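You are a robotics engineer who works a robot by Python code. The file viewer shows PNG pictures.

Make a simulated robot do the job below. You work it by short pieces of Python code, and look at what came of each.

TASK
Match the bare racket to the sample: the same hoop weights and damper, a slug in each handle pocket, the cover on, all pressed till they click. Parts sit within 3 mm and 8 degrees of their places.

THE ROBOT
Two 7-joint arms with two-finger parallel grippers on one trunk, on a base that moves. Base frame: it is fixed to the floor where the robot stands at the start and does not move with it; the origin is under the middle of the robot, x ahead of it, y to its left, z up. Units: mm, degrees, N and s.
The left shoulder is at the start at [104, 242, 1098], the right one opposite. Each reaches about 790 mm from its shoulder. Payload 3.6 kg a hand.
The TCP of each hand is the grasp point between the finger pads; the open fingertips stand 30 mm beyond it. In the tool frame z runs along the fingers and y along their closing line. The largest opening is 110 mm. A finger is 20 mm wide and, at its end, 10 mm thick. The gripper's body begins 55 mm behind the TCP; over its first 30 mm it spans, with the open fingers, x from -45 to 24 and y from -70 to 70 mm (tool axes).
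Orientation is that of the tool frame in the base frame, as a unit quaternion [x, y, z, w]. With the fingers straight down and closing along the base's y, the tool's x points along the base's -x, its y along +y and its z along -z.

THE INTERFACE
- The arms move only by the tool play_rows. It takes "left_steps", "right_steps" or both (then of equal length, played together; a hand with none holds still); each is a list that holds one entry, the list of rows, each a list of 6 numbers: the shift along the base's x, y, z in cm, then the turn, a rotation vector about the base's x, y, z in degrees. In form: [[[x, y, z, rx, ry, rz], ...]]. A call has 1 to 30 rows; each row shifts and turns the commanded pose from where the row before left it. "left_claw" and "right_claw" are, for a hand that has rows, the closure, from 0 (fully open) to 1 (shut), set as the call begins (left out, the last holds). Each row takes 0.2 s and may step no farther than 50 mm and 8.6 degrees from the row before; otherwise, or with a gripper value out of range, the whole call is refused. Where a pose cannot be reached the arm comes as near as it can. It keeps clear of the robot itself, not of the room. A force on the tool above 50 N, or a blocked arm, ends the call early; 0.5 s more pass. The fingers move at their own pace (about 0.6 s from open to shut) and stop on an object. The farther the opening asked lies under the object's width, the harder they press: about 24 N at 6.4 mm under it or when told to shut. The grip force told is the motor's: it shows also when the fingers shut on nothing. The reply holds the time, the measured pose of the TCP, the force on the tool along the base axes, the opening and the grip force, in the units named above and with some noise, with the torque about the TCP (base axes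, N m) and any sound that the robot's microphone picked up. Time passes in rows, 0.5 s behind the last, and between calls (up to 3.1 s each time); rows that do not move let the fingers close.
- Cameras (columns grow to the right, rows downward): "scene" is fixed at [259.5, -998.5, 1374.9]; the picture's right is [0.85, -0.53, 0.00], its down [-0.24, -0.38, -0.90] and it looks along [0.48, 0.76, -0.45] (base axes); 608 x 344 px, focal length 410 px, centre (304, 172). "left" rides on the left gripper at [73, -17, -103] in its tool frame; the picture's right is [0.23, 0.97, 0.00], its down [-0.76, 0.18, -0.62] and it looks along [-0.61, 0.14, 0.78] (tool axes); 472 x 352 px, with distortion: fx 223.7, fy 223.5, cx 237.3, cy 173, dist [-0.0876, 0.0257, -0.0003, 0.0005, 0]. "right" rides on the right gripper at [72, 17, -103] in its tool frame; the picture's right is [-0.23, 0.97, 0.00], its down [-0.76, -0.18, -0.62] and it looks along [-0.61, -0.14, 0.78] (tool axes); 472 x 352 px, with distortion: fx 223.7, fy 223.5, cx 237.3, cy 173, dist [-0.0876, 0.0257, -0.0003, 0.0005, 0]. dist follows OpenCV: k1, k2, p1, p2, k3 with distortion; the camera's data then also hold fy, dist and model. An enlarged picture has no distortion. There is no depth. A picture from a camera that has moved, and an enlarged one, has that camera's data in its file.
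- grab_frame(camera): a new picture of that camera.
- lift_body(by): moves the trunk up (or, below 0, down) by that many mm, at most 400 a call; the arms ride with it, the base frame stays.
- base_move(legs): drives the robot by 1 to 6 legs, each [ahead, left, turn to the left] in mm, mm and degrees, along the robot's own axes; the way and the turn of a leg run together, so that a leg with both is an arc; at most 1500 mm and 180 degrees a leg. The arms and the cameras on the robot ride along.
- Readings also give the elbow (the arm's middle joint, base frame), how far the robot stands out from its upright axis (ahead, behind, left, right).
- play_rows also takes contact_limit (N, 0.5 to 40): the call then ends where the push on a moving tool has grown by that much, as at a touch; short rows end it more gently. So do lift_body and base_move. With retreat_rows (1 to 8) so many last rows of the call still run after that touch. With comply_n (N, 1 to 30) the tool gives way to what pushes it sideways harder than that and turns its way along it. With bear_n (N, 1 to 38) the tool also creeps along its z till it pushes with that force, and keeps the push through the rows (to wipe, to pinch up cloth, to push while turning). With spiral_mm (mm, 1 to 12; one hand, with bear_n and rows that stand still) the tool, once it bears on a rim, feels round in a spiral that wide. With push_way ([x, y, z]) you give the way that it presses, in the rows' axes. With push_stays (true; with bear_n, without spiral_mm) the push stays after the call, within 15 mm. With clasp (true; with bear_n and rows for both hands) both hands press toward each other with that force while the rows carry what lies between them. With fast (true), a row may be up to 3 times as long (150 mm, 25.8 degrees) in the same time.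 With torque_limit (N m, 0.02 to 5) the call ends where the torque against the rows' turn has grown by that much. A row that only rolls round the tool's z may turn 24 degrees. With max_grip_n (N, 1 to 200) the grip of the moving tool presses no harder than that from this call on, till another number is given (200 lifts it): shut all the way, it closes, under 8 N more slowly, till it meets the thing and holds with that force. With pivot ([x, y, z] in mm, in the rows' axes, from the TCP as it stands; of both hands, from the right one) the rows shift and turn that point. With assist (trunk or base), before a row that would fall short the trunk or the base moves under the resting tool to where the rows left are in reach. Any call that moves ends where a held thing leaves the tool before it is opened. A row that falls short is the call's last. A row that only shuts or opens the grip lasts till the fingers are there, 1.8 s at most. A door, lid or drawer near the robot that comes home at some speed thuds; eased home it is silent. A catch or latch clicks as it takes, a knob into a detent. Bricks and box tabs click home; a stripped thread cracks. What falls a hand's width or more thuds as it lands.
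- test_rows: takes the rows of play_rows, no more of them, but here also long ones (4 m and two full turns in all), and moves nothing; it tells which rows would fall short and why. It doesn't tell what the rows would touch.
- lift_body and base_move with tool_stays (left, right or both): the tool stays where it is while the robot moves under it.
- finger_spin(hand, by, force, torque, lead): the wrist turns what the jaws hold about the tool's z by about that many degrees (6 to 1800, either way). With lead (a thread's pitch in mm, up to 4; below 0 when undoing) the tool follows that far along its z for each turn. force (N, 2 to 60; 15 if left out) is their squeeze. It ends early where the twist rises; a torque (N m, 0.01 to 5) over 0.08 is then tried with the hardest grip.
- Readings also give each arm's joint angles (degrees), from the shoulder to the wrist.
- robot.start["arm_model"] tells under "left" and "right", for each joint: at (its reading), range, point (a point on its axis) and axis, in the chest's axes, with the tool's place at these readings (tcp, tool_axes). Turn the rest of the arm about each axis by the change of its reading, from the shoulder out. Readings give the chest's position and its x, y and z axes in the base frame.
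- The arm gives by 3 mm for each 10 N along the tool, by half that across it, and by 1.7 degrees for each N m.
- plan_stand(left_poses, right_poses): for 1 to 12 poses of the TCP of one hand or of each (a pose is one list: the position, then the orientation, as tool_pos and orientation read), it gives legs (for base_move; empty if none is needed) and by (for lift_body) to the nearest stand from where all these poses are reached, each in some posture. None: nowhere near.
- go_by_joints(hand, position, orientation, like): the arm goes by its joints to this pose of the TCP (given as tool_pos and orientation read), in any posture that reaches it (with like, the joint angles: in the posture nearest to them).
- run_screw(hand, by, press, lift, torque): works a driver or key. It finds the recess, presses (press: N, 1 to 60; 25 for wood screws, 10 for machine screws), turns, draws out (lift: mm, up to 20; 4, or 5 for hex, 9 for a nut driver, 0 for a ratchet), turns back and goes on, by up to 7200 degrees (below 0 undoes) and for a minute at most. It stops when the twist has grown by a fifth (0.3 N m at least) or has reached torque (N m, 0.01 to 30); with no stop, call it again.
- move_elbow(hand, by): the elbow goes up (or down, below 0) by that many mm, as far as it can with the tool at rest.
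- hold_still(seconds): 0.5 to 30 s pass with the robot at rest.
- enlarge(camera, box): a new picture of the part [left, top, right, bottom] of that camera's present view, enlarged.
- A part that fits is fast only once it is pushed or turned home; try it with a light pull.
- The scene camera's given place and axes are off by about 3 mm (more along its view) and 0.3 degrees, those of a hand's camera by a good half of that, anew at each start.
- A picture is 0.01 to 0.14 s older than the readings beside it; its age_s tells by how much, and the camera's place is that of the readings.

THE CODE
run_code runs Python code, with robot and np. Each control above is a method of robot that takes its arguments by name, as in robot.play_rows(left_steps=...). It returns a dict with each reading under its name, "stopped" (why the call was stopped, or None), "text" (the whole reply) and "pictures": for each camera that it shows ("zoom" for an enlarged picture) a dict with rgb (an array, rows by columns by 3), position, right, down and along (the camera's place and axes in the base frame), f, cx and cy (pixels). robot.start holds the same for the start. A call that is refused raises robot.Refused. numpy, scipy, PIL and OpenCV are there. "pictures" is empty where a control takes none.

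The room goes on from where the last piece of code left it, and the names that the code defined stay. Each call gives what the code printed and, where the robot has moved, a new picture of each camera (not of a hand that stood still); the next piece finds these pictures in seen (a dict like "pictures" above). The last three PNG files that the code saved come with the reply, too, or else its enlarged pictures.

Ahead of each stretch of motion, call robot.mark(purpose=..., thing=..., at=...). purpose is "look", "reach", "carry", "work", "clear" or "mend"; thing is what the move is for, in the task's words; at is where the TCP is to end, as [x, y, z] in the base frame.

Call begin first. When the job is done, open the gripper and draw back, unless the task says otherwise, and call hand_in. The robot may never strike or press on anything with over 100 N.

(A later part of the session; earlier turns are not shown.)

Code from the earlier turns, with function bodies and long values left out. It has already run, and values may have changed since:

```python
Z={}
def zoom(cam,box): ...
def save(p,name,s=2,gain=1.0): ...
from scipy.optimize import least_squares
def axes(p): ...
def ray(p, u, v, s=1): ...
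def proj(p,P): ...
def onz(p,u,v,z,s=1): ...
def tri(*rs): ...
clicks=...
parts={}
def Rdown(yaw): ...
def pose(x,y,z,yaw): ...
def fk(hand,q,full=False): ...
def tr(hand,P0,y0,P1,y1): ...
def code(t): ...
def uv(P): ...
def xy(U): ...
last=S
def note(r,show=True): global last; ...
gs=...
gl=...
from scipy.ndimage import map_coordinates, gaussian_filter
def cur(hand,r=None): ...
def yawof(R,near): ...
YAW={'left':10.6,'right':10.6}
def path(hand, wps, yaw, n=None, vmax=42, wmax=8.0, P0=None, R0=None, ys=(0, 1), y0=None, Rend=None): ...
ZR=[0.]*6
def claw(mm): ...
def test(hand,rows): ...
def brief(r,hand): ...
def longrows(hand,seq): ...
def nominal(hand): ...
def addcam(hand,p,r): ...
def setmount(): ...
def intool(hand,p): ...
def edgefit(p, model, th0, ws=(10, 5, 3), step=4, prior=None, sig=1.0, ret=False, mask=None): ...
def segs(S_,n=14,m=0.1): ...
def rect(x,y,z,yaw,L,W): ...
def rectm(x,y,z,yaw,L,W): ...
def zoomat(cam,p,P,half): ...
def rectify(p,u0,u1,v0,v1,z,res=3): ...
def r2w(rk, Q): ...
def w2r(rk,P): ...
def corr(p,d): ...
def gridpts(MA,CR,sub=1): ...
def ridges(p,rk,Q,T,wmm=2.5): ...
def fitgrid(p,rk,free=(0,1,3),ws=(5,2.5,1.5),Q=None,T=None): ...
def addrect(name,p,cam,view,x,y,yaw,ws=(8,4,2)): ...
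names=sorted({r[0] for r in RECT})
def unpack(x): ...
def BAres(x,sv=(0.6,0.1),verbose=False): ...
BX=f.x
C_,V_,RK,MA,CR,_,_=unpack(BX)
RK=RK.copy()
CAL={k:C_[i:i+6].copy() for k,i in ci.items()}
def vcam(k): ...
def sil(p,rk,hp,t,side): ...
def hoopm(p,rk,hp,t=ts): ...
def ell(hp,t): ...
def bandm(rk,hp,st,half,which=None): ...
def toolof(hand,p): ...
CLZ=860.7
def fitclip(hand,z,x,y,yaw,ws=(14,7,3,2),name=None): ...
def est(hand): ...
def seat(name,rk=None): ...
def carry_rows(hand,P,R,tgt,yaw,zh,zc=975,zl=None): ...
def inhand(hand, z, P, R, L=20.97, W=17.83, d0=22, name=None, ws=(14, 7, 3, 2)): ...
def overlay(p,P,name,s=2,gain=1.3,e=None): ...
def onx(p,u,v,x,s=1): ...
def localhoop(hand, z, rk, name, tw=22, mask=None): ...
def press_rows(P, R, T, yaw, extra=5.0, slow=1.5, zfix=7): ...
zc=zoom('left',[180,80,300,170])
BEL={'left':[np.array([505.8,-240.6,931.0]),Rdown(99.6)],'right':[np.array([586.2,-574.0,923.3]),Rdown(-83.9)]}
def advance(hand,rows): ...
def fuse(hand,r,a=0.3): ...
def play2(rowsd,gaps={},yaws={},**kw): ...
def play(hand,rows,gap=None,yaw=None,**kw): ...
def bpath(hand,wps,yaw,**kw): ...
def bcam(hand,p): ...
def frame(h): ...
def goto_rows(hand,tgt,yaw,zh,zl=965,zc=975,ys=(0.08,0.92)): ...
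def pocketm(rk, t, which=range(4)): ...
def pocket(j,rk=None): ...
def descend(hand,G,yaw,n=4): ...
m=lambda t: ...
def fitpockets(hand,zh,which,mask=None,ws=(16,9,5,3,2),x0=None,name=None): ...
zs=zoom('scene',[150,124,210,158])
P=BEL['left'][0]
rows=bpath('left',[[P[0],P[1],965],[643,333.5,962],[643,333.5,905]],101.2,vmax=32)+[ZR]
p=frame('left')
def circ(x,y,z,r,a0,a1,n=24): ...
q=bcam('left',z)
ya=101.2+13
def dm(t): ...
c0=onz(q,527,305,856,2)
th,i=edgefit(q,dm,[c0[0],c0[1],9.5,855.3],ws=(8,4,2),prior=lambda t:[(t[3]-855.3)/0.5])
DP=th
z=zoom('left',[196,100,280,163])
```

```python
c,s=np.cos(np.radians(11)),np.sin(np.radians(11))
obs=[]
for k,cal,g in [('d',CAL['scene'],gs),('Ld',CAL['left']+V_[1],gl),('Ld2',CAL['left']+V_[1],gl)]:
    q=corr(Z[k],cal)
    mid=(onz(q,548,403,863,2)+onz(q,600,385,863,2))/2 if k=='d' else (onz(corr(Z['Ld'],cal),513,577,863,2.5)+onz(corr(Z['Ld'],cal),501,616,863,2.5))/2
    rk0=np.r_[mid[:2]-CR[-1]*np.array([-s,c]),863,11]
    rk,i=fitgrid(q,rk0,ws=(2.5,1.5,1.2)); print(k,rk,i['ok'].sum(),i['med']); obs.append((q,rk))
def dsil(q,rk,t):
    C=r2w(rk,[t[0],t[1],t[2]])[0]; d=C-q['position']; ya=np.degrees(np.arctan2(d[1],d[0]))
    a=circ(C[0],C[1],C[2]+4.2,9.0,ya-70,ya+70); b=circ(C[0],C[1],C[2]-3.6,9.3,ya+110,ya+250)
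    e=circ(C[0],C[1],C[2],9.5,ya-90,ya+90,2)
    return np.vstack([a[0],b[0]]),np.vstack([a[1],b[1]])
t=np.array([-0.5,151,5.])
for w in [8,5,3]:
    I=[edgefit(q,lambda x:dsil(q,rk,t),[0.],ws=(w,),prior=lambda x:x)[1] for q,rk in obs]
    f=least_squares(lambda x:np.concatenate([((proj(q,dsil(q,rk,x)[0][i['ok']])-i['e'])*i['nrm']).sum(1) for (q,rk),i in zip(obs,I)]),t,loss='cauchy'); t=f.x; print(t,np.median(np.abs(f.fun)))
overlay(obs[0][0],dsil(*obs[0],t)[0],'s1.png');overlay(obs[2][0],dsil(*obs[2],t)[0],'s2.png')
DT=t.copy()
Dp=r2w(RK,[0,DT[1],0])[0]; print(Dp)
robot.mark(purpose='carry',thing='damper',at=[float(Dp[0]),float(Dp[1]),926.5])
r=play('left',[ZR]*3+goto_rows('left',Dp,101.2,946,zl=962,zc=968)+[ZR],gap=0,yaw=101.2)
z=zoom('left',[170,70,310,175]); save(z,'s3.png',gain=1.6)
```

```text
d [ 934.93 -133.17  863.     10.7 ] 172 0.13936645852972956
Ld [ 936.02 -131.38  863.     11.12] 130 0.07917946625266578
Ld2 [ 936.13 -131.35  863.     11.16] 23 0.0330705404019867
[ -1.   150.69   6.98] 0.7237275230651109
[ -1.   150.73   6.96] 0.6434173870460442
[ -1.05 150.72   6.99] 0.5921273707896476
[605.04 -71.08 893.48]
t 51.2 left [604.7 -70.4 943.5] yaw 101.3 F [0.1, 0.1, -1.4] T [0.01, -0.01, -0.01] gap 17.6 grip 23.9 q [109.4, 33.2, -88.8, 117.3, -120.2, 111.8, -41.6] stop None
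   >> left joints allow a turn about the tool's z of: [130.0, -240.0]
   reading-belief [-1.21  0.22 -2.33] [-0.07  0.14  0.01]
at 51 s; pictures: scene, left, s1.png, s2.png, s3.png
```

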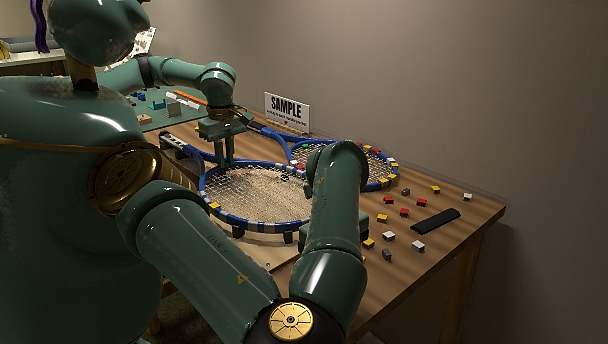

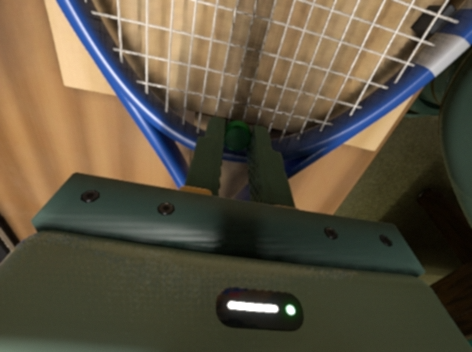

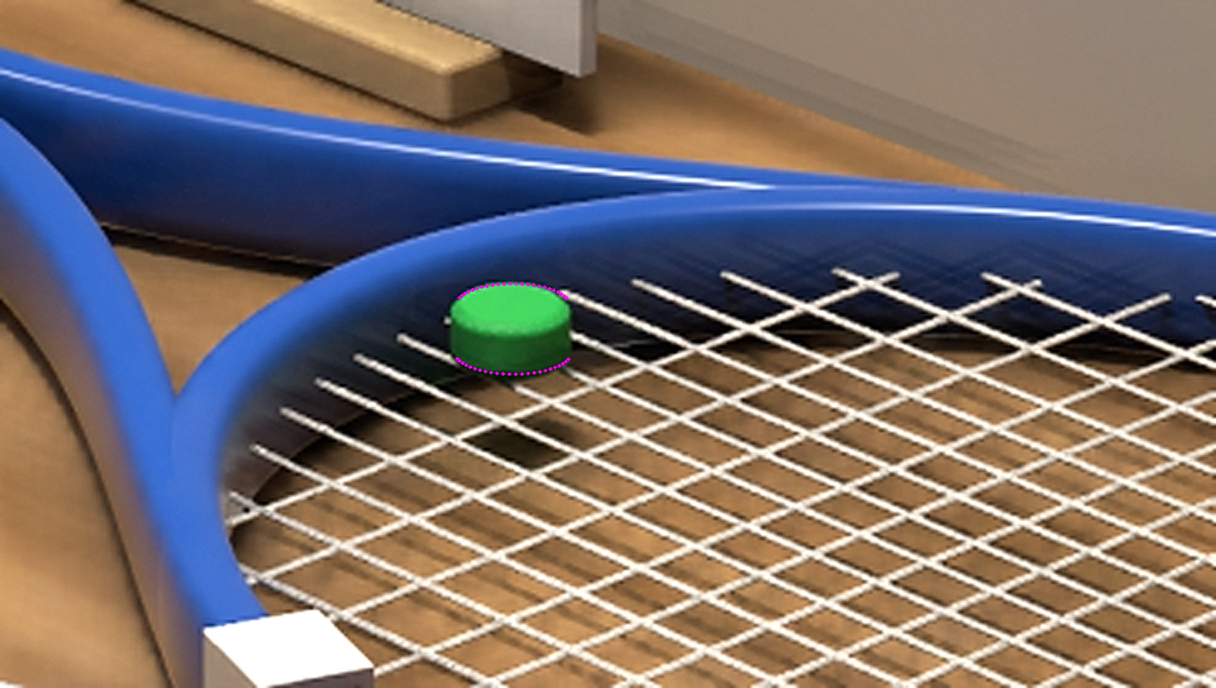

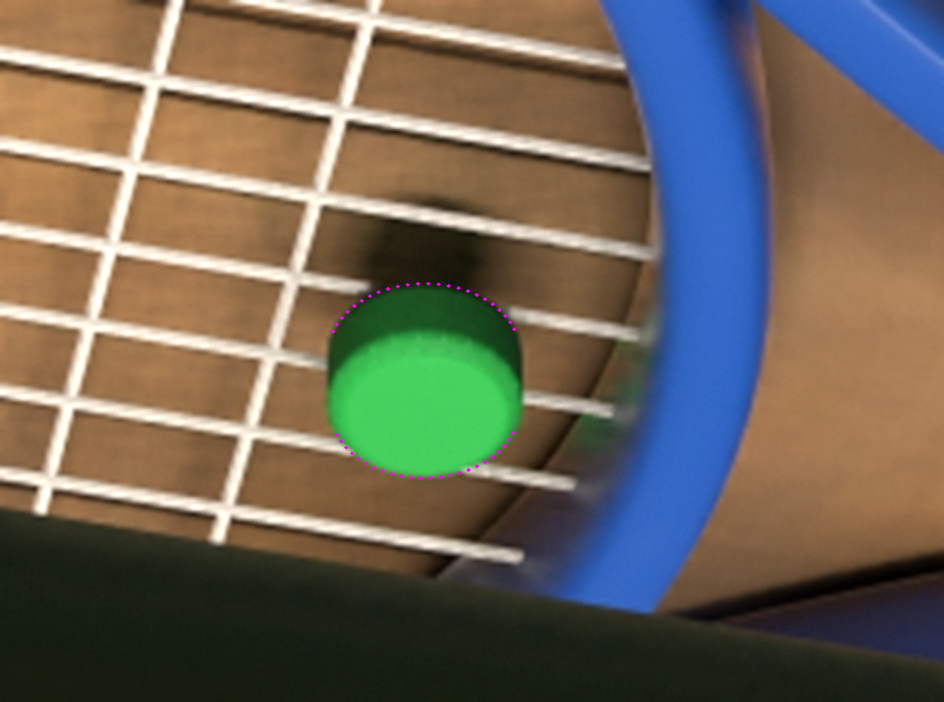

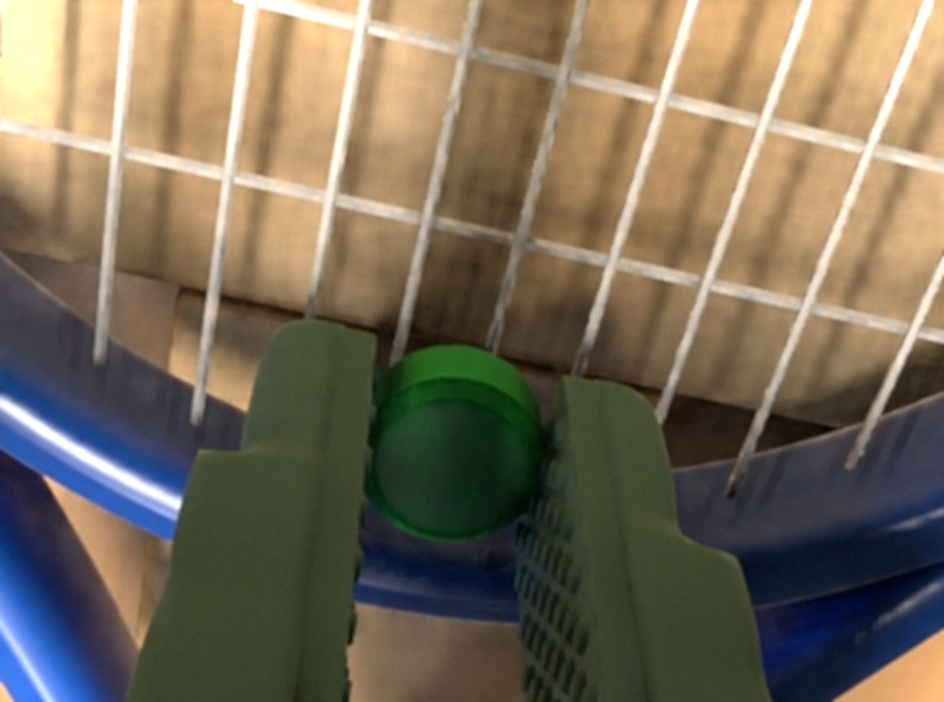

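```python
zg=zoom('left',[90,0,400,150]); rk,i=fitgrid(bcam('left',zg),RK,free=(0,1,2,3),ws=(3,1.5,1.2)); print('grid',rk,rk-RK,i['ok'].sum(),i['med'])
qt=corr(intool('left',z),CAL['left'])
def dh(t):
    a=circ(t[0],t[1],t[2]-4.2,9.0,180-13-55,180-13+55); b=circ(t[0],t[1],t[2]+3.6,9.3,-13-55,-13+55)
    return np.vstack([a[0],b[0]]),np.vstack([a[1],b[1]])
th,i=edgefit(qt,dh,[0,0,27.8],ws=(8,4,2),prior=lambda t:[(t[2]-27.9)/0.1]); print(th,i['med']); overlay(qt,dh(th)[0],'s1.png',gain=2)
T=r2w(rk,[-0.3,151.1,6.4])[0]-Rdown(101.2).apply(th); P,R=BEL['left']; print(T,T-P)
```

```text
grid [ 635.08 -219.52  895.5    11.29] [ 0.82 -0.58  2.02  0.11] 104 0.040208123282015146
[ 0.66  0.26 27.9 ] 0.37294228382921446
[605.33 -70.7  929.8 ] [  0.66   0.31 -15.5 ]
at 51 s; pictures: s1.png
```

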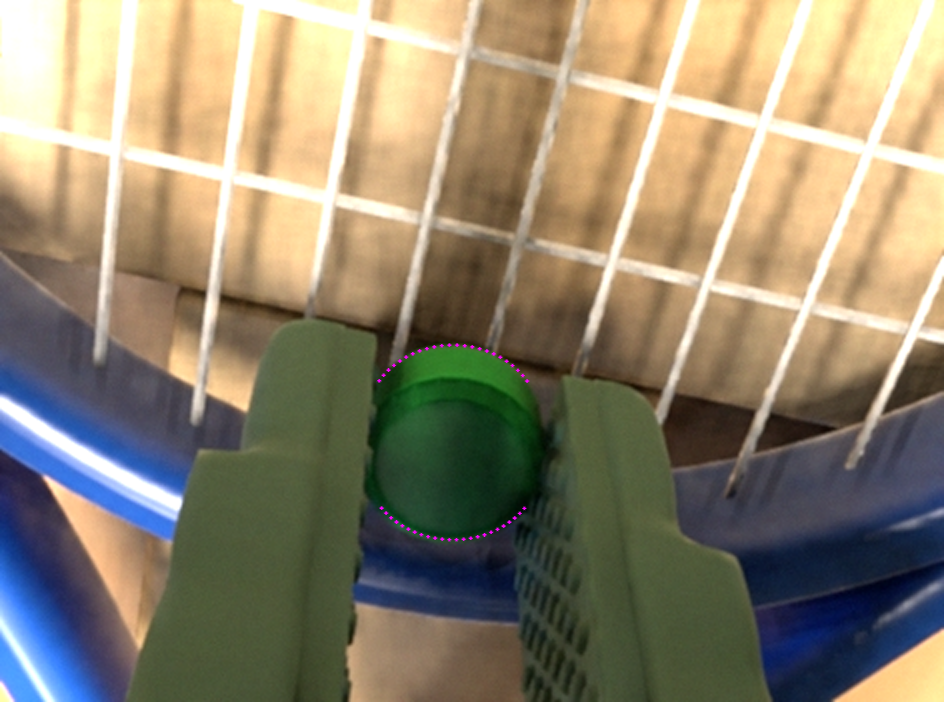

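```python
robot.mark(purpose='work',thing='damper',at=[float(v) for v in T])
rows=press_rows(P,R,T,101.2,extra=7,zfix=6)
r=play('left',rows,contact_limit=20)
z=zoom('left',[170,70,310,175]); save(z,'s3.png',gain=1.6)
zg=zoom('left',[90,0,400,150]); rk,i=fitgrid(bcam('left',zg),RK+[0,0,-3,0],free=(0,1,2,3),ws=(3,1.5,1.2)); print('grid',rk,rk-RK,i['ok'].sum(),i['med'])
P,R=BEL['left']; print(w2r(rk,P+R.apply(th)))
```

```text
t 53.4 left [605.  -71.2 926.2] yaw 101.1 F [-1.0, 0.4, 6.2] T [0.07, -0.01, -0.01] gap 17.6 grip 23.8 q [107.4, 33.1, -90.0, 117.4, -121.8, 110.0, -40.7] stop None
   >> left joints allow a turn about the tool's z of: [140.0, -240.0]
   >> heard: snap
   reading-belief [-0.17 -0.25  1.93] [ 0.01 -0.01 -0.09]
grid [ 634.93 -219.81  890.86   11.26] [ 0.67 -0.88 -2.62  0.08] 99 0.05540232446424165
[[ -0.24 151.29   4.61]]
at 53 s; pictures: scene, left, s3.png
```

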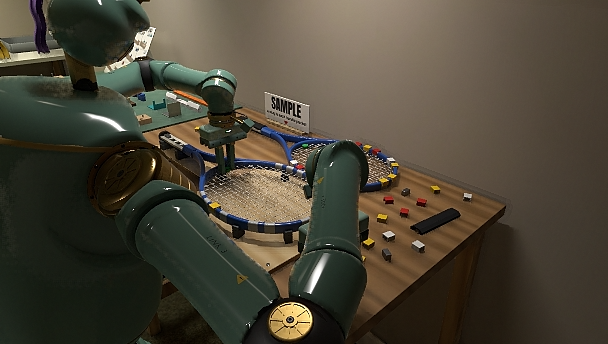

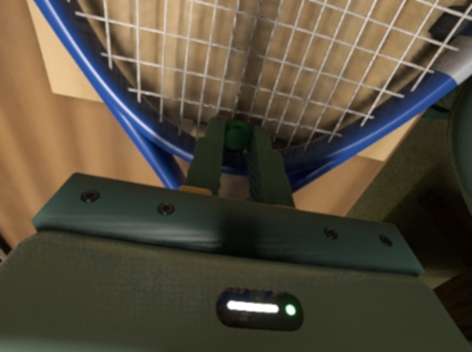

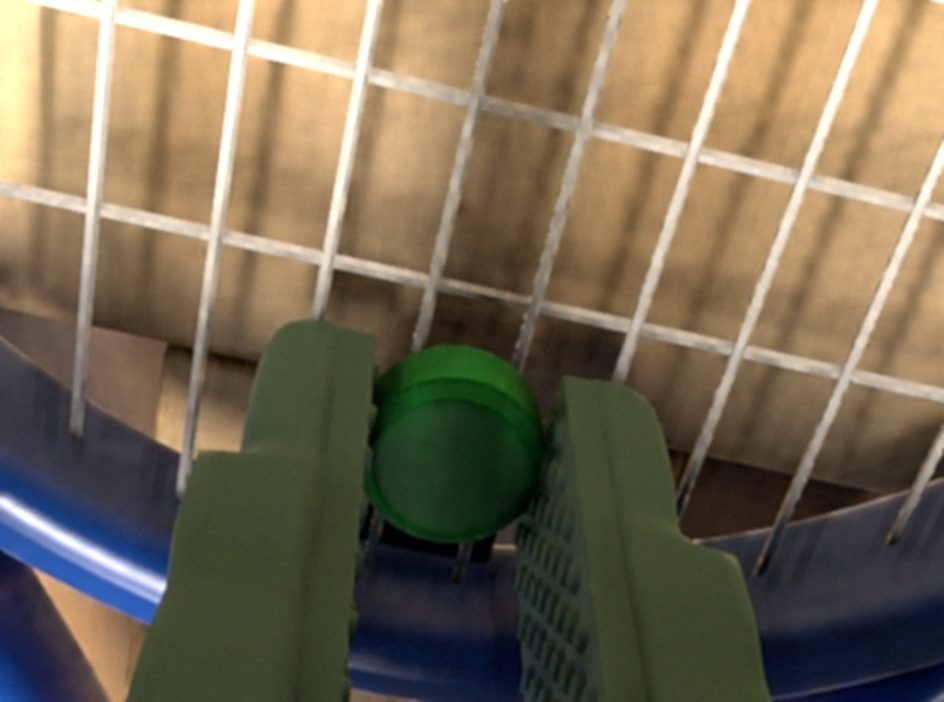

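```python
r=play('left',[[0,0,0.25,0,0,0],[0,0,0.2,0,0,0],[0,0,0.1,0,0,0]])
zg=zoom('left',[90,0,400,150]); rk,i=fitgrid(bcam('left',zg),RK,free=(0,1,2,3),ws=(3,1.5,1.2)); print('grid',rk,rk-RK,i['ok'].sum(),i['med'])
P,R=BEL['left']; print(w2r(rk,P+R.apply(th)))
z=zoom('left',[170,70,310,175]); qt=corr(intool('left',z),CAL['left'])
print(edgefit(qt,dh,[0,0,27.8],ws=(8,4,2),prior=lambda t:[(t[2]-27.9)/0.1])[0])
```

```text
t 54.3 left [604.5 -70.5 928.5] yaw 101.1 F [-0.4, 1.6, -2.1] T [0.08, -0.01, -0.01] gap 17.6 grip 24.0 q [107.8, 33.0, -90.0, 117.4, -121.6, 110.3, -40.7] stop None
   >> left joints allow a turn about the tool's z of: [140.0, -240.0]
   reading-belief [-1.05 -0.4   0.13] [ 0.14  0.09 -0.03]
grid [ 634.38 -219.94  896.29   11.18] [ 0.13 -1.01  2.81  0.  ] 99 0.056772002144264595
[[ -0.22 151.28   4.73]]
[ 1.59 -0.16 25.68]
at 54 s; pictures: scene, 457_zoom.png, 458_zoom.png
```

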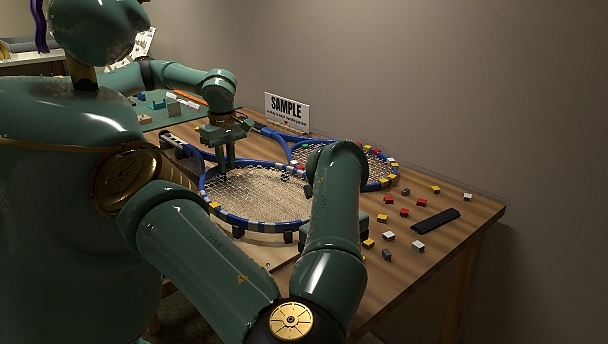

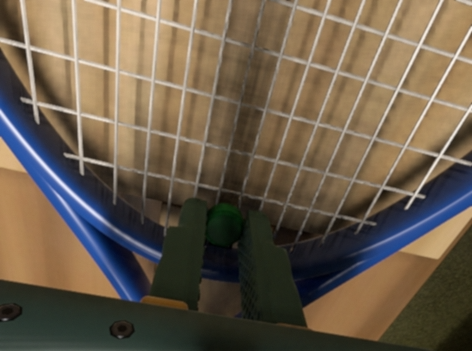

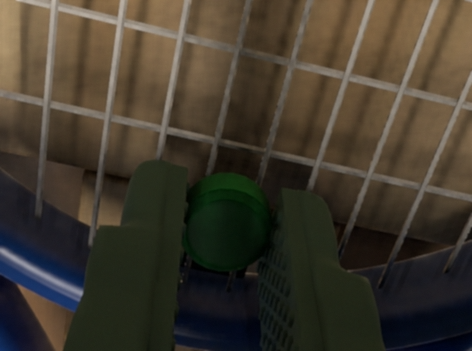

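```python
PART={k:np.array(v,float) for k,v in zip(names,unpack(BX)[6])}
qs=lambda k:corr(Z[clicks[k][0]],CAL['scene'])
for k in ['Y1','W1','R2']:
    c0=np.mean([onz(qs(k),*c,CLZ,2) for c in clicks[k][1]],0)
    th,i=edgefit(qs(k),lambda t:rectm(t[0],t[1],CLZ,t[2],20.97,17.83),[c0[0],c0[1],parts[k][2]],ws=(4,2)); PART[k]=th
for k in ['SA','SB','SC']:
    c0=np.mean([onz(qs(k),*c,863.4,2) for c in clicks[k][1]],0); PART[k]=np.r_[c0[:2],parts[k][2]+0.3]
print(PART)
def lookclip(hand,key,name=None):
    x,y,yaw=PART[key]; p=frame(hand); z=zoomat(hand,bcam(hand,p),[x,y,CLZ],42)
    th,i=fitclip(hand,z,x,y,yaw,name=name)
    print('look',key,th,'moved',th[:3]-PART[key],'med %.2f'%i['med'],i['n'])
    if i['med']>0.6 or i['n']<40 or np.abs(th[:2]-[x,y]).max()>5: 
        overlay(bcam(hand,z),rectm(th[0],th[1],th[3],th[2],21,17.8)[0],'bad.png'); raise RuntimeError('part not as expected')
    return th
def near(a,b): return b+((a-b+90)%180-90)
def down_rows(hand,th,dz=21.6):
    P=BEL[hand][0]; G=np.array([th[0],th[1],(th[3]+CLZ)/2+dz]); yaw=near(th[2],YAW[hand])
    return bpath(hand,[[G[0],G[1],P[2]-0.45*(P[2]-G[2])],G],yaw,n=4,ys=(0,0.7)),yaw,G
th=lookclip('right','W4','s1.png')
rr,yr,G=down_rows('right',th)
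BEL['left'][0]=BEL['left'][0]+[0,0,-1.2]
rl=[[0,0,-0.12,0,0,0],ZR]+goto_rows('left',PART['Y5'],57.6,912,zl=962,zc=965)+[ZR]
BEL['left'][0]=BEL['left'][0]+[0,0,1.2]
robot.mark(purpose='reach',thing='yellow and white hoop weights',at=[680,383,882])
r=play2({'left':rl,'right':[ZR]*(len(rl)-5)+rr+[ZR]},{'left':28},{'left':57.6,'right':yr})
thl=lookclip('left','Y5','s2.png')
th=lookclip('right','W4','s1.png'); print(BEL['right'][0])
Z['dm']=zoom('scene',[200,155,260,189]); save(Z['dm'],'s3.png',gain=1.5)
```

```text
{'R1': array([ 914.96, -362.07,  153.88]), 'R3': array([ 906.47, -426.  ,   36.87]), 'R4': array([ 604.85, -507.86,    3.74]), 'W2': array([ 808.1 , -478.88,  178.42]), 'W3': array([ 835.68, -538.4 ,   92.25]), 'W4': array([ 586.18, -578.28,   96.16]), 'Y2': array([ 843.85, -417.99,  126.05]), 'Y3': array([ 752.79, -475.79,   11.27]), 'Y4': array([ 701.28, -508.64,  119.63]), 'Y5': array([679.69, 383.16,  57.56]), 'Y6': array([688.92,  72.95,  37.37]), 'Y1': array([1058.19, -386.2 ,   69.06]), 'W1': array([1096.46, -457.74,   34.87]), 'R2': array([ 977.51, -413.83,  121.52]), 'SA': array([ 980.38, -356.24,    9.22]), 'SB': array([ 759.3 , -525.02,   70.58]), 'SC': array([ 646.1 , -570.11,  142.09])}
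look W4 [ 585.97 -578.36   96.1   860.71] moved [-0.21 -0.08 -0.07] med 0.08 56
t 58.9 left [679.7 386.1 913. ] yaw 57.7 F [-0.7, -0.4, 0.0] T [-0.02, -0.02, 0.01] gap 27.8 grip 0.0 q [118.1, 50.5, -123.3, 46.0, -97.4, 97.4, -171.4] stop None
   >> left joints allow a turn about the tool's z of: [0.0, -340.0]
   >> right joints allow a turn about the tool's z of: [260.0, -90.0]
   reading-belief [-0.69  2.4   0.9 ] [-0.04  0.05  0.2 ]
t 58.9 right [ 585.8 -577.2  881.8] yaw -83.8 F [0.0, -0.6, -0.1] T [-0.02, -0.01, 0.01] gap 34.0 grip 0.1 q [134.6, 100.0, -124.2, 138.3, -132.3, 111.4, -81.9] stop None
   >> left joints allow a turn about the tool's z of: [0.0, -340.0]
   >> right joints allow a turn about the tool's z of: [260.0, -90.0]
   reading-belief [-0.52  1.49 -0.49] [ 0.11 -0.01  0.05]
numpy/_core/fromnumeric.py:3860: RuntimeWarning: Mean of empty slice.
  return _methods._mean(a, axis=axis, dtype=dtype,
numpy/_core/_methods.py:144: RuntimeWarning: invalid value encountered in scalar divide
  ret = ret.dtype.type(ret / rcount)
look Y5 [ -12.91 -710.23   57.5   860.7 ] moved [ -692.61 -1093.38    -0.06] med nan 0
Traceback (most recent call last):
  File "code54", line 28, in <module>
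    thl=lookclip('left','Y5','s2.png')
  File "code54", line 15, in lookclip
    overlay(bcam(hand,z),rectm(th[0],th[1],th[3],th[2],21,17.8)[0],'bad.png'); raise RuntimeError('part not as expected')
                                                                               ^^^^^^^^^^^^^^^^^^^^^^^^^^^^^^^^^^^^^^^^^^
RuntimeError: part not as expected
at 59 s; pictures: scene, right, left, s1.png, s2.png, bad.png
```

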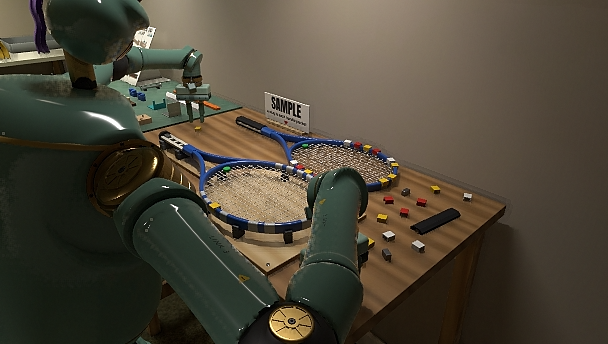

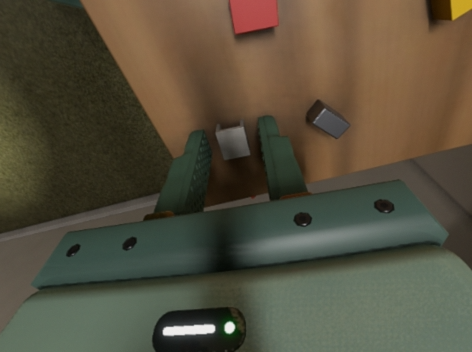

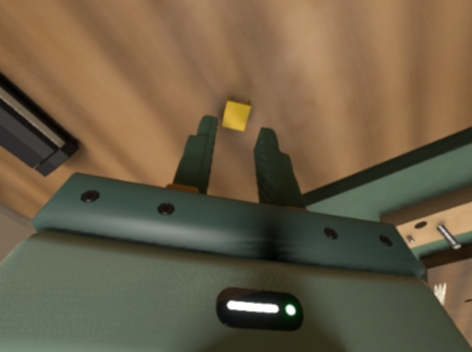

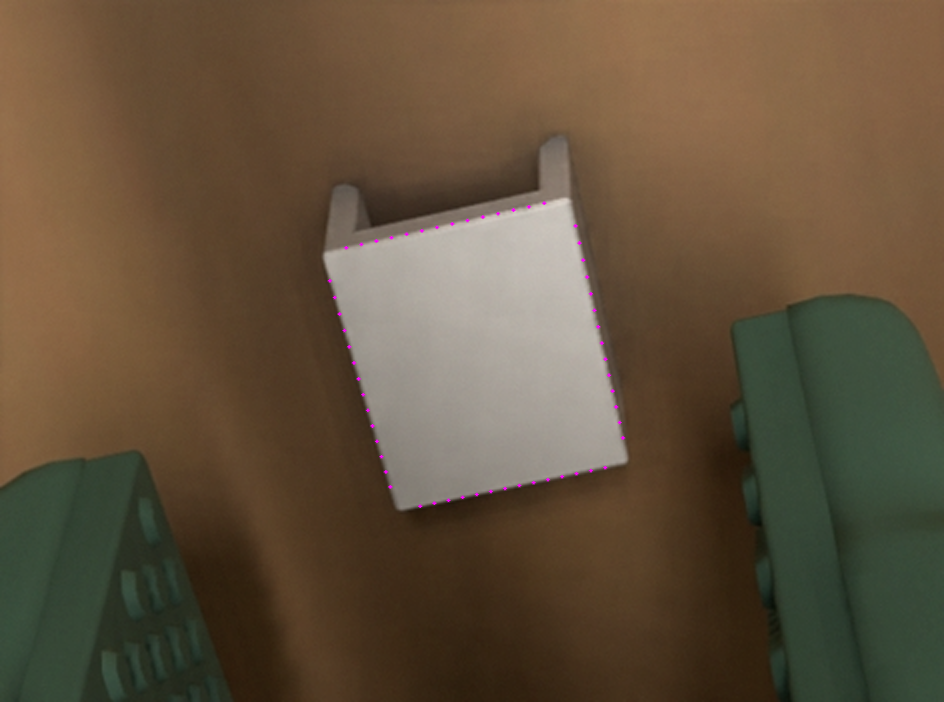

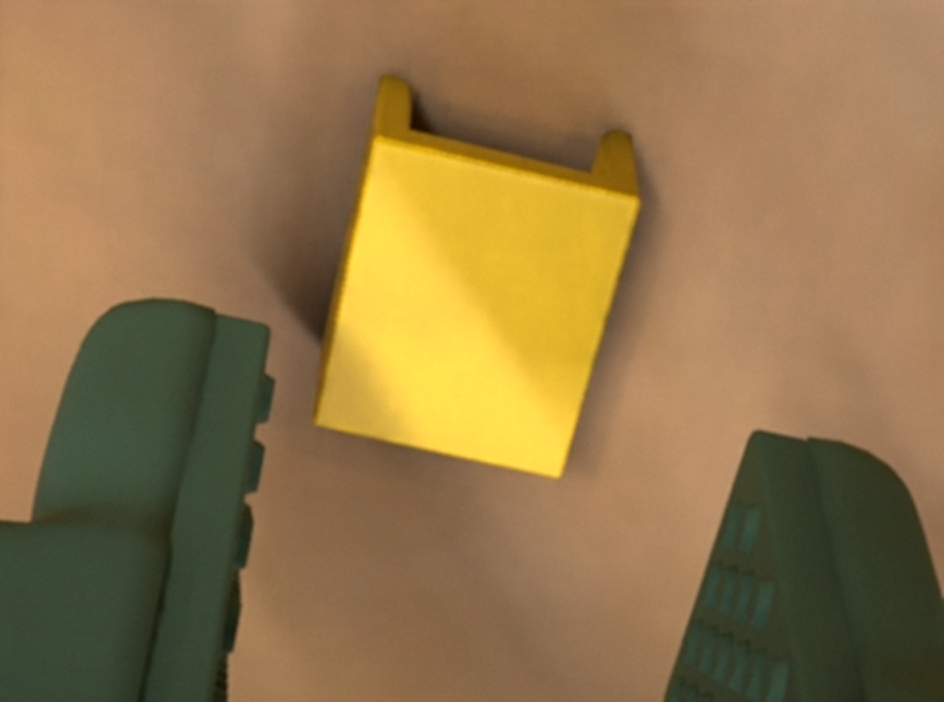

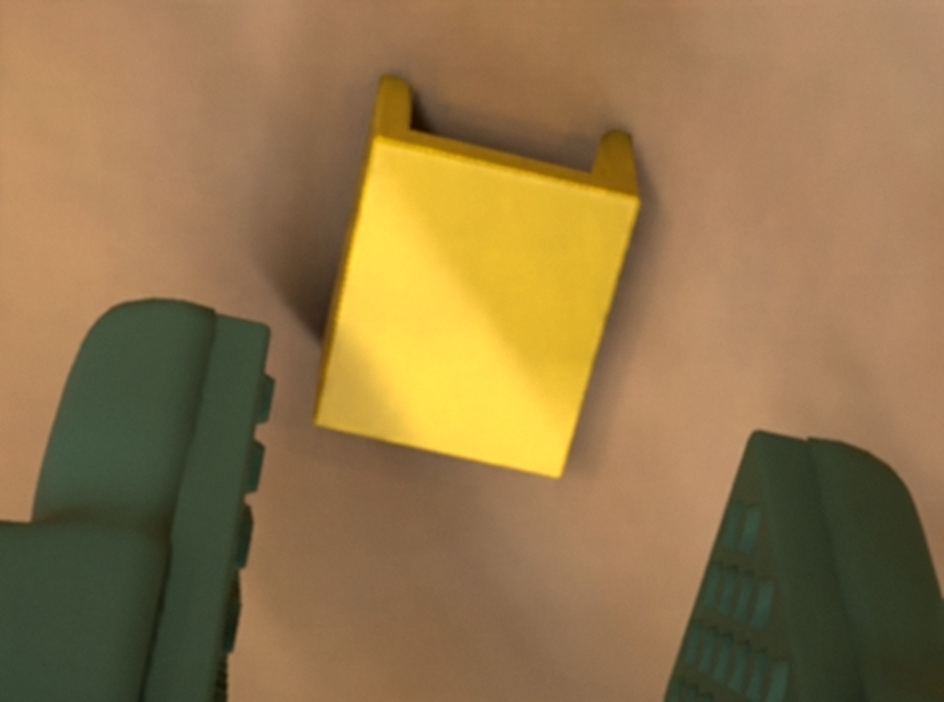

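```python
_ls=least_squares if '_ls' not in globals() else _ls
def least_squares(fun,x0,**kw):
    x0=np.atleast_1d(np.array(x0,float)); args=kw.pop('args',())
    f=_ls(lambda d:fun(x0+d,*args),np.zeros_like(x0),diff_step=None,**kw); f.x=f.x+x0; return f
thl=lookclip('left','Y5','s2.png')
th=lookclip('right','W4','s1.png'); print(BEL['right'][0],BEL['left'][0])
Z['dm']=zoom('scene',[205,155,265,189]); q=corr(Z['dm'],CAL['scene'])
rk,i=fitgrid(q,RK,ws=(2.5,1.5,1.2)); print(rk-RK,i['ok'].sum(),i['med'])
for h in [5.,6.,7.]:
    for nm,(qq,rr_) in dict(bare=(q,rk),sample=obs[0]).items():
        t,i=edgefit(qq,lambda x:dsil(qq,rr_,[x[0],x[1],h]),[0,151.],ws=(10,5,3)); print(nm,h,t,i['med'])
overlay(q,dsil(q,rk,[-0.24,151.3,5.5])[0],'s3.png',gain=1.5)
```

```text
look Y5 [566.72 205.16  57.45 860.7 ] moved [-112.97 -178.     -0.11] med nan 0
Traceback (most recent call last):
  File "code55", line 6, in <module>
    thl=lookclip('left','Y5','s2.png')
  File "code54", line 15, in lookclip
    overlay(bcam(hand,z),rectm(th[0],th[1],th[3],th[2],21,17.8)[0],'bad.png'); raise RuntimeError('part not as expected')
                                                                               ^^^^^^^^^^^^^^^^^^^^^^^^^^^^^^^^^^^^^^^^^^
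RuntimeError: part not as expected
at 59 s; pictures: s2.png, bad.png
```

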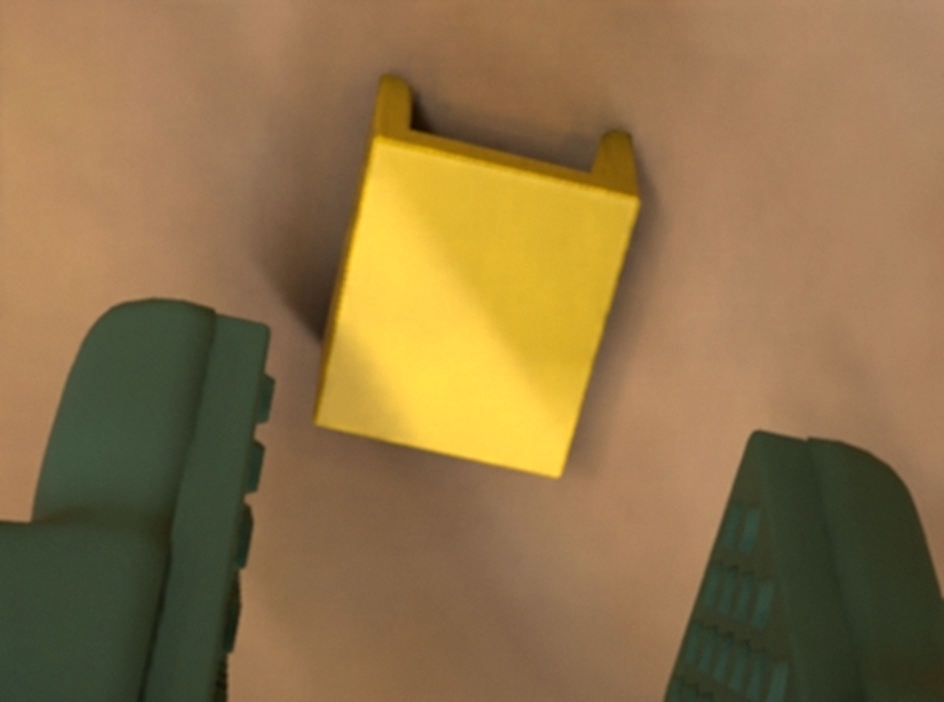

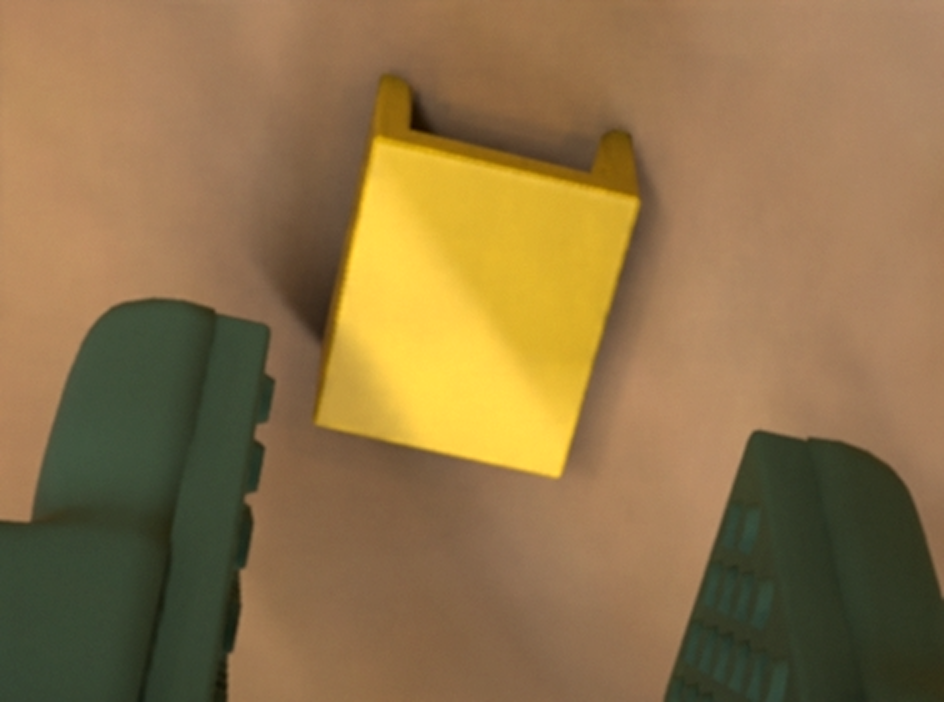

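```python
def coarse(q,model,th0,dirs,rng=6,st=0.4,sig=1.5):
    im=gaussian_filter(q['rgb'].astype(float),(sig,sig,0)); gy,gx=np.gradient(im,axis=(0,1)); H,W=im.shape[:2]
    best=(-1,None)
    P,T=model(np.array(th0,float)); a=proj(q,P); t=proj(q,P+T*.1)-a; t/=np.linalg.norm(t,axis=1)[:,None]; n=np.c_[-t[:,1],t[:,0]]
    for dx in np.arange(-rng,rng+.01,st):
        for dy in np.arange(-rng,rng+.01,st):
            a=proj(q,P+[dx,dy,0]); ii=np.clip(a[:,1].astype(int),0,H-1); jj=np.clip(a[:,0].astype(int),0,W-1)
            g=np.sqrt(np.linalg.norm(gx[ii,jj]*n[:,:1]+gy[ii,jj]*n[:,1:],axis=1)).sum()
            if g>best[0]: best=(g,(dx,dy))
    th=np.array(th0,float); th[:2]+=best[1]; return th
def fitclip(hand,z,x,y,yaw,ws=(6,3,2),name=None):
    q=bcam(hand,z); m=lambda t:rectm(t[0],t[1],t[3],t[2],20.97,17.83)
    t0=coarse(q,m,[x,y,yaw,CLZ],None)
    th,i=edgefit(q,m,t0,ws=ws,prior=lambda t:[(t[3]-CLZ)/0.5,(t[0]-t0[0])/3,(t[1]-t0[1])/3,(t[2]-t0[2])/5])
    if name: overlay(q,m(th)[0],name)
    return th,i
thl=lookclip('left','Y5','s2.png')
th=lookclip('right','W4','s1.png'); print(BEL['right'][0],BEL['left'][0])
Z['dm']=zoom('scene',[205,155,265,189]); q=corr(Z['dm'],CAL['scene'])
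rk,i=fitgrid(q,RK,ws=(2.5,1.5,1.2)); print(rk-RK,i['ok'].sum(),i['med'])
for h in [5.,6.,7.]:
    for nm,(qq,rr_) in dict(bare=(q,rk),sample=obs[0]).items():
        t,i=edgefit(qq,lambda x:dsil(qq,rr_,[x[0],x[1],h]),[0,151.],ws=(10,5,3)); print(nm,h,t,i['med'])
overlay(q,dsil(q,rk,[-0.24,151.3,5.5])[0],'s3.png',gain=1.5)
```

```text
look Y5 [678.93 380.59  57.32 859.56] moved [-0.77 -2.56 -0.23] med 0.11 56
look W4 [ 585.57 -578.52   96.11  861.22] moved [-0.61 -0.24 -0.05] med 0.28 56
[ 585.81 -577.91  882.16] [679.49 383.88 912.27]
[ 1.05 -0.56  0.    0.1 ] 142 0.07550166753239815
bare 5.0 [  0.91 153.26] 1.0563995223082439
sample 5.0 [  2.55 154.28] 0.3045130440443236
bare 6.0 [ -0.21 151.47] 0.9580530678802268
sample 6.0 [  0.93 152.5 ] 0.30686071089099554
bare 7.0 [ -1.33 149.67] 0.9124000542943895
sample 7.0 [ -0.72 150.7 ] 0.5398051492568138
at 59 s; pictures: s2.png, s1.png, s3.png
```

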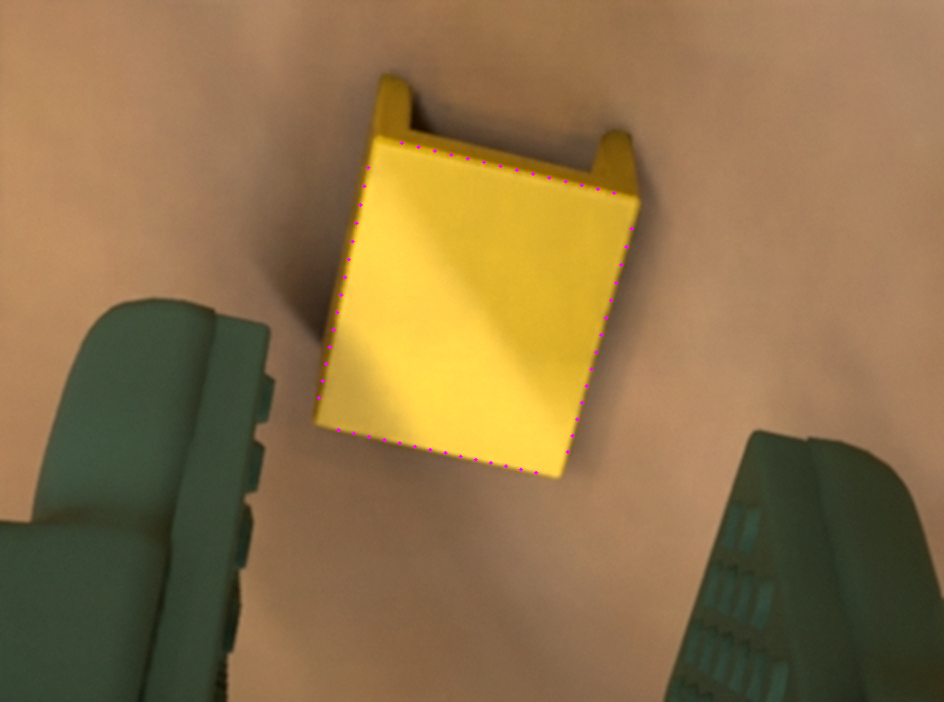

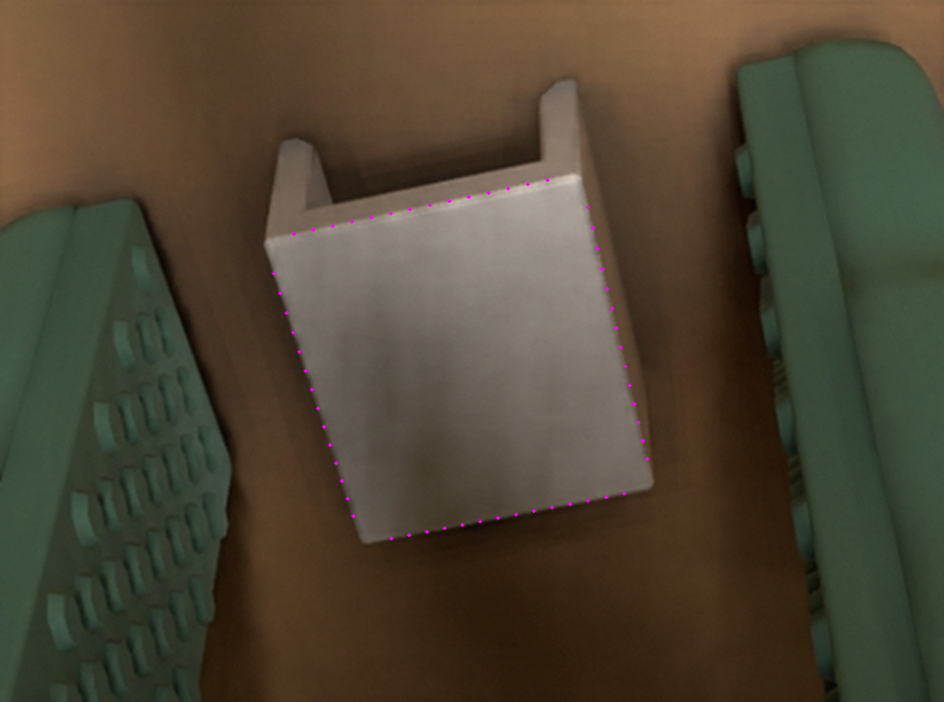

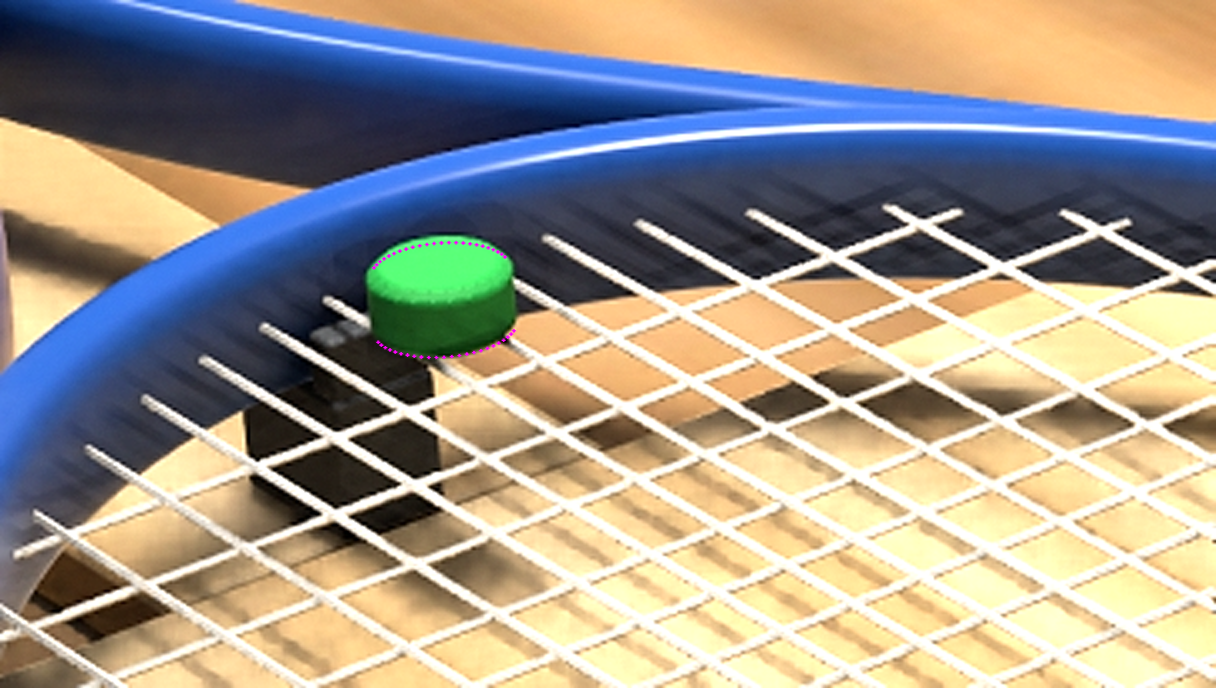

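```python
def carry(hand,name,yaw_near,zh=950):
    Sp,Sy=seat(name); yaw=near(Sy,yaw_near)
    return [ZR]*3+goto_rows(hand,Sp,yaw,zh,zl=962,zc=970)+[ZR],yaw,Sp
DEP={'right':BEL['right'][0][2]-th[3]}; print(DEP)
rl,yl,G=down_rows('left',thl)
rr,yr,Sp=carry('right','n1',-90)
print(test('left',rl),test('right',rr))
robot.mark(purpose='carry',thing='white hoop weight',at=[float(Sp[0]),float(Sp[1]),930])
r=play2({'left':rl,'right':rr},{'right':0},{'left':yl,'right':yr})
thl=lookclip('left','Y5','s2.png'); print(BEL['left'][0]-thl[[0,1,3]])
zc=zoom('right',[192,105,276,168]); save(zc,'s1.png',gain=2.2)
```

```text
{'right': np.float64(20.942935491549065)}
every row is in reach right hand would fall short: row 8, 9, 10, 11, 12 (row 8: joint 4 at its end (1 is at the shoulder); short by 11.0 mm and 0.0 degrees; another posture of the arm reaches the last pose; with assist the robot looks for a place from which the rows are in reach)
NOT PLAYED: right hand would fall short: row 8, 9, 10, 11, 12 (row 8: joint 4 at its end (1 is at the shoulder); short by 11.0 mm and 0.0 degrees; another posture of the arm reaches the last pose; with assist the robot looks for a place from which the rows are in reach)
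Traceback (most recent call last):
  File "code57", line 10, in <module>
    r=play2({'left':rl,'right':rr},{'right':0},{'left':yl,'right':yr})
  File "code36", line 20, in play2
    if not t.startswith('every') and not kw.pop('force',False): print('NOT PLAYED:',t); raise RuntimeError(t)
                                                                                        ^^^^^^^^^^^^^^^^^^^^^
RuntimeError: right hand would fall short: row 8, 9, 10, 11, 12 (row 8: joint 4 at its end (1 is at the shoulder); short by 11.0 mm and 0.0 degrees; another posture of the arm reaches the last pose; with assist the robot looks for a place from which the rows are in reach)
at 59 s; pictures: scene
```

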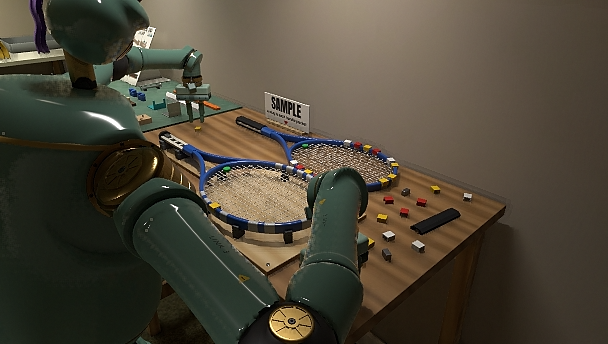

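```python
def shoulder(hand):
    C=np.array(last['chest position']); A=np.array(last['chest axes']).T
    return (C+A@np.array([19.3,241.7 if hand=='left' else -241.7,0]))[:2]
def goto_rows(hand,tgt,yaw,zh,zl=962,zc=970,ys=(0.08,0.92),rmin=262):
    P=BEL[hand][0]; a=P[:2]; b=np.array(tgt[:2],float); sh=shoulder(hand)
    t=np.clip((sh-a)@(b-a)/((b-a)@(b-a)),0,1); c=a+t*(b-a); d=np.linalg.norm(c-sh); via=[]
    if d<rmin and 0.12<t<0.88:
        v=sh+(c-sh)/d*(rmin+18); via=[[v[0],v[1],zc]]
    return bpath(hand,[[a[0],a[1],zl]]+via+[[b[0],b[1],zc],[b[0],b[1],zh]],yaw,ys=ys)
rr,yr,Sp=carry('right','n1',-90)
r=play2({'left':rl,'right':rr},{'right':0},{'left':yl,'right':yr})
thl=lookclip('left','Y5','s2.png'); print(BEL['left'][0]-thl[[0,1,3]])
zc=zoom('right',[192,105,276,168]); save(zc,'s1.png',gain=2.2)
```

```text
t 62.9 left [678.9 381.2 881.3] yaw 57.2 F [0.7, -0.6, -0.3] T [0.02, 0.0, 0.01] gap 27.8 grip 0.2 q [114.5, 51.2, -121.9, 47.6, -96.5, 93.1, -169.0] stop None
   >> left joints allow a turn about the tool's z of: [0.0, -340.0]
   >> right joints allow a turn about the tool's z of: [190.0, -180.0]
   reading-belief [-0.13  1.14  0.31] [-0.1   0.02 -0.09]
t 62.9 right [ 505.3 -170.   950.5] yaw -98.3 F [0.4, -0.1, 0.5] T [0.0, 0.02, 0.0] gap 17.0 grip 24.0 q [120.3, 6.5, -94.1, 121.1, -105.8, 95.5, 13.0] stop None
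   >> left joints allow a turn about the tool's z of: [0.0, -340.0]
   >> right joints allow a turn about the tool's z of: [190.0, -180.0]
   reading-belief [ 0.24  0.01 -0.2 ] [ 0.21 -0.3   0.15]
look Y5 [678.91 380.91  57.23 860.83] moved [-0.78 -2.24 -0.33] med 0.29 56
[-0.02  0.02 20.99]
at 63 s; pictures: scene, right, left, s2.png, s1.png
```

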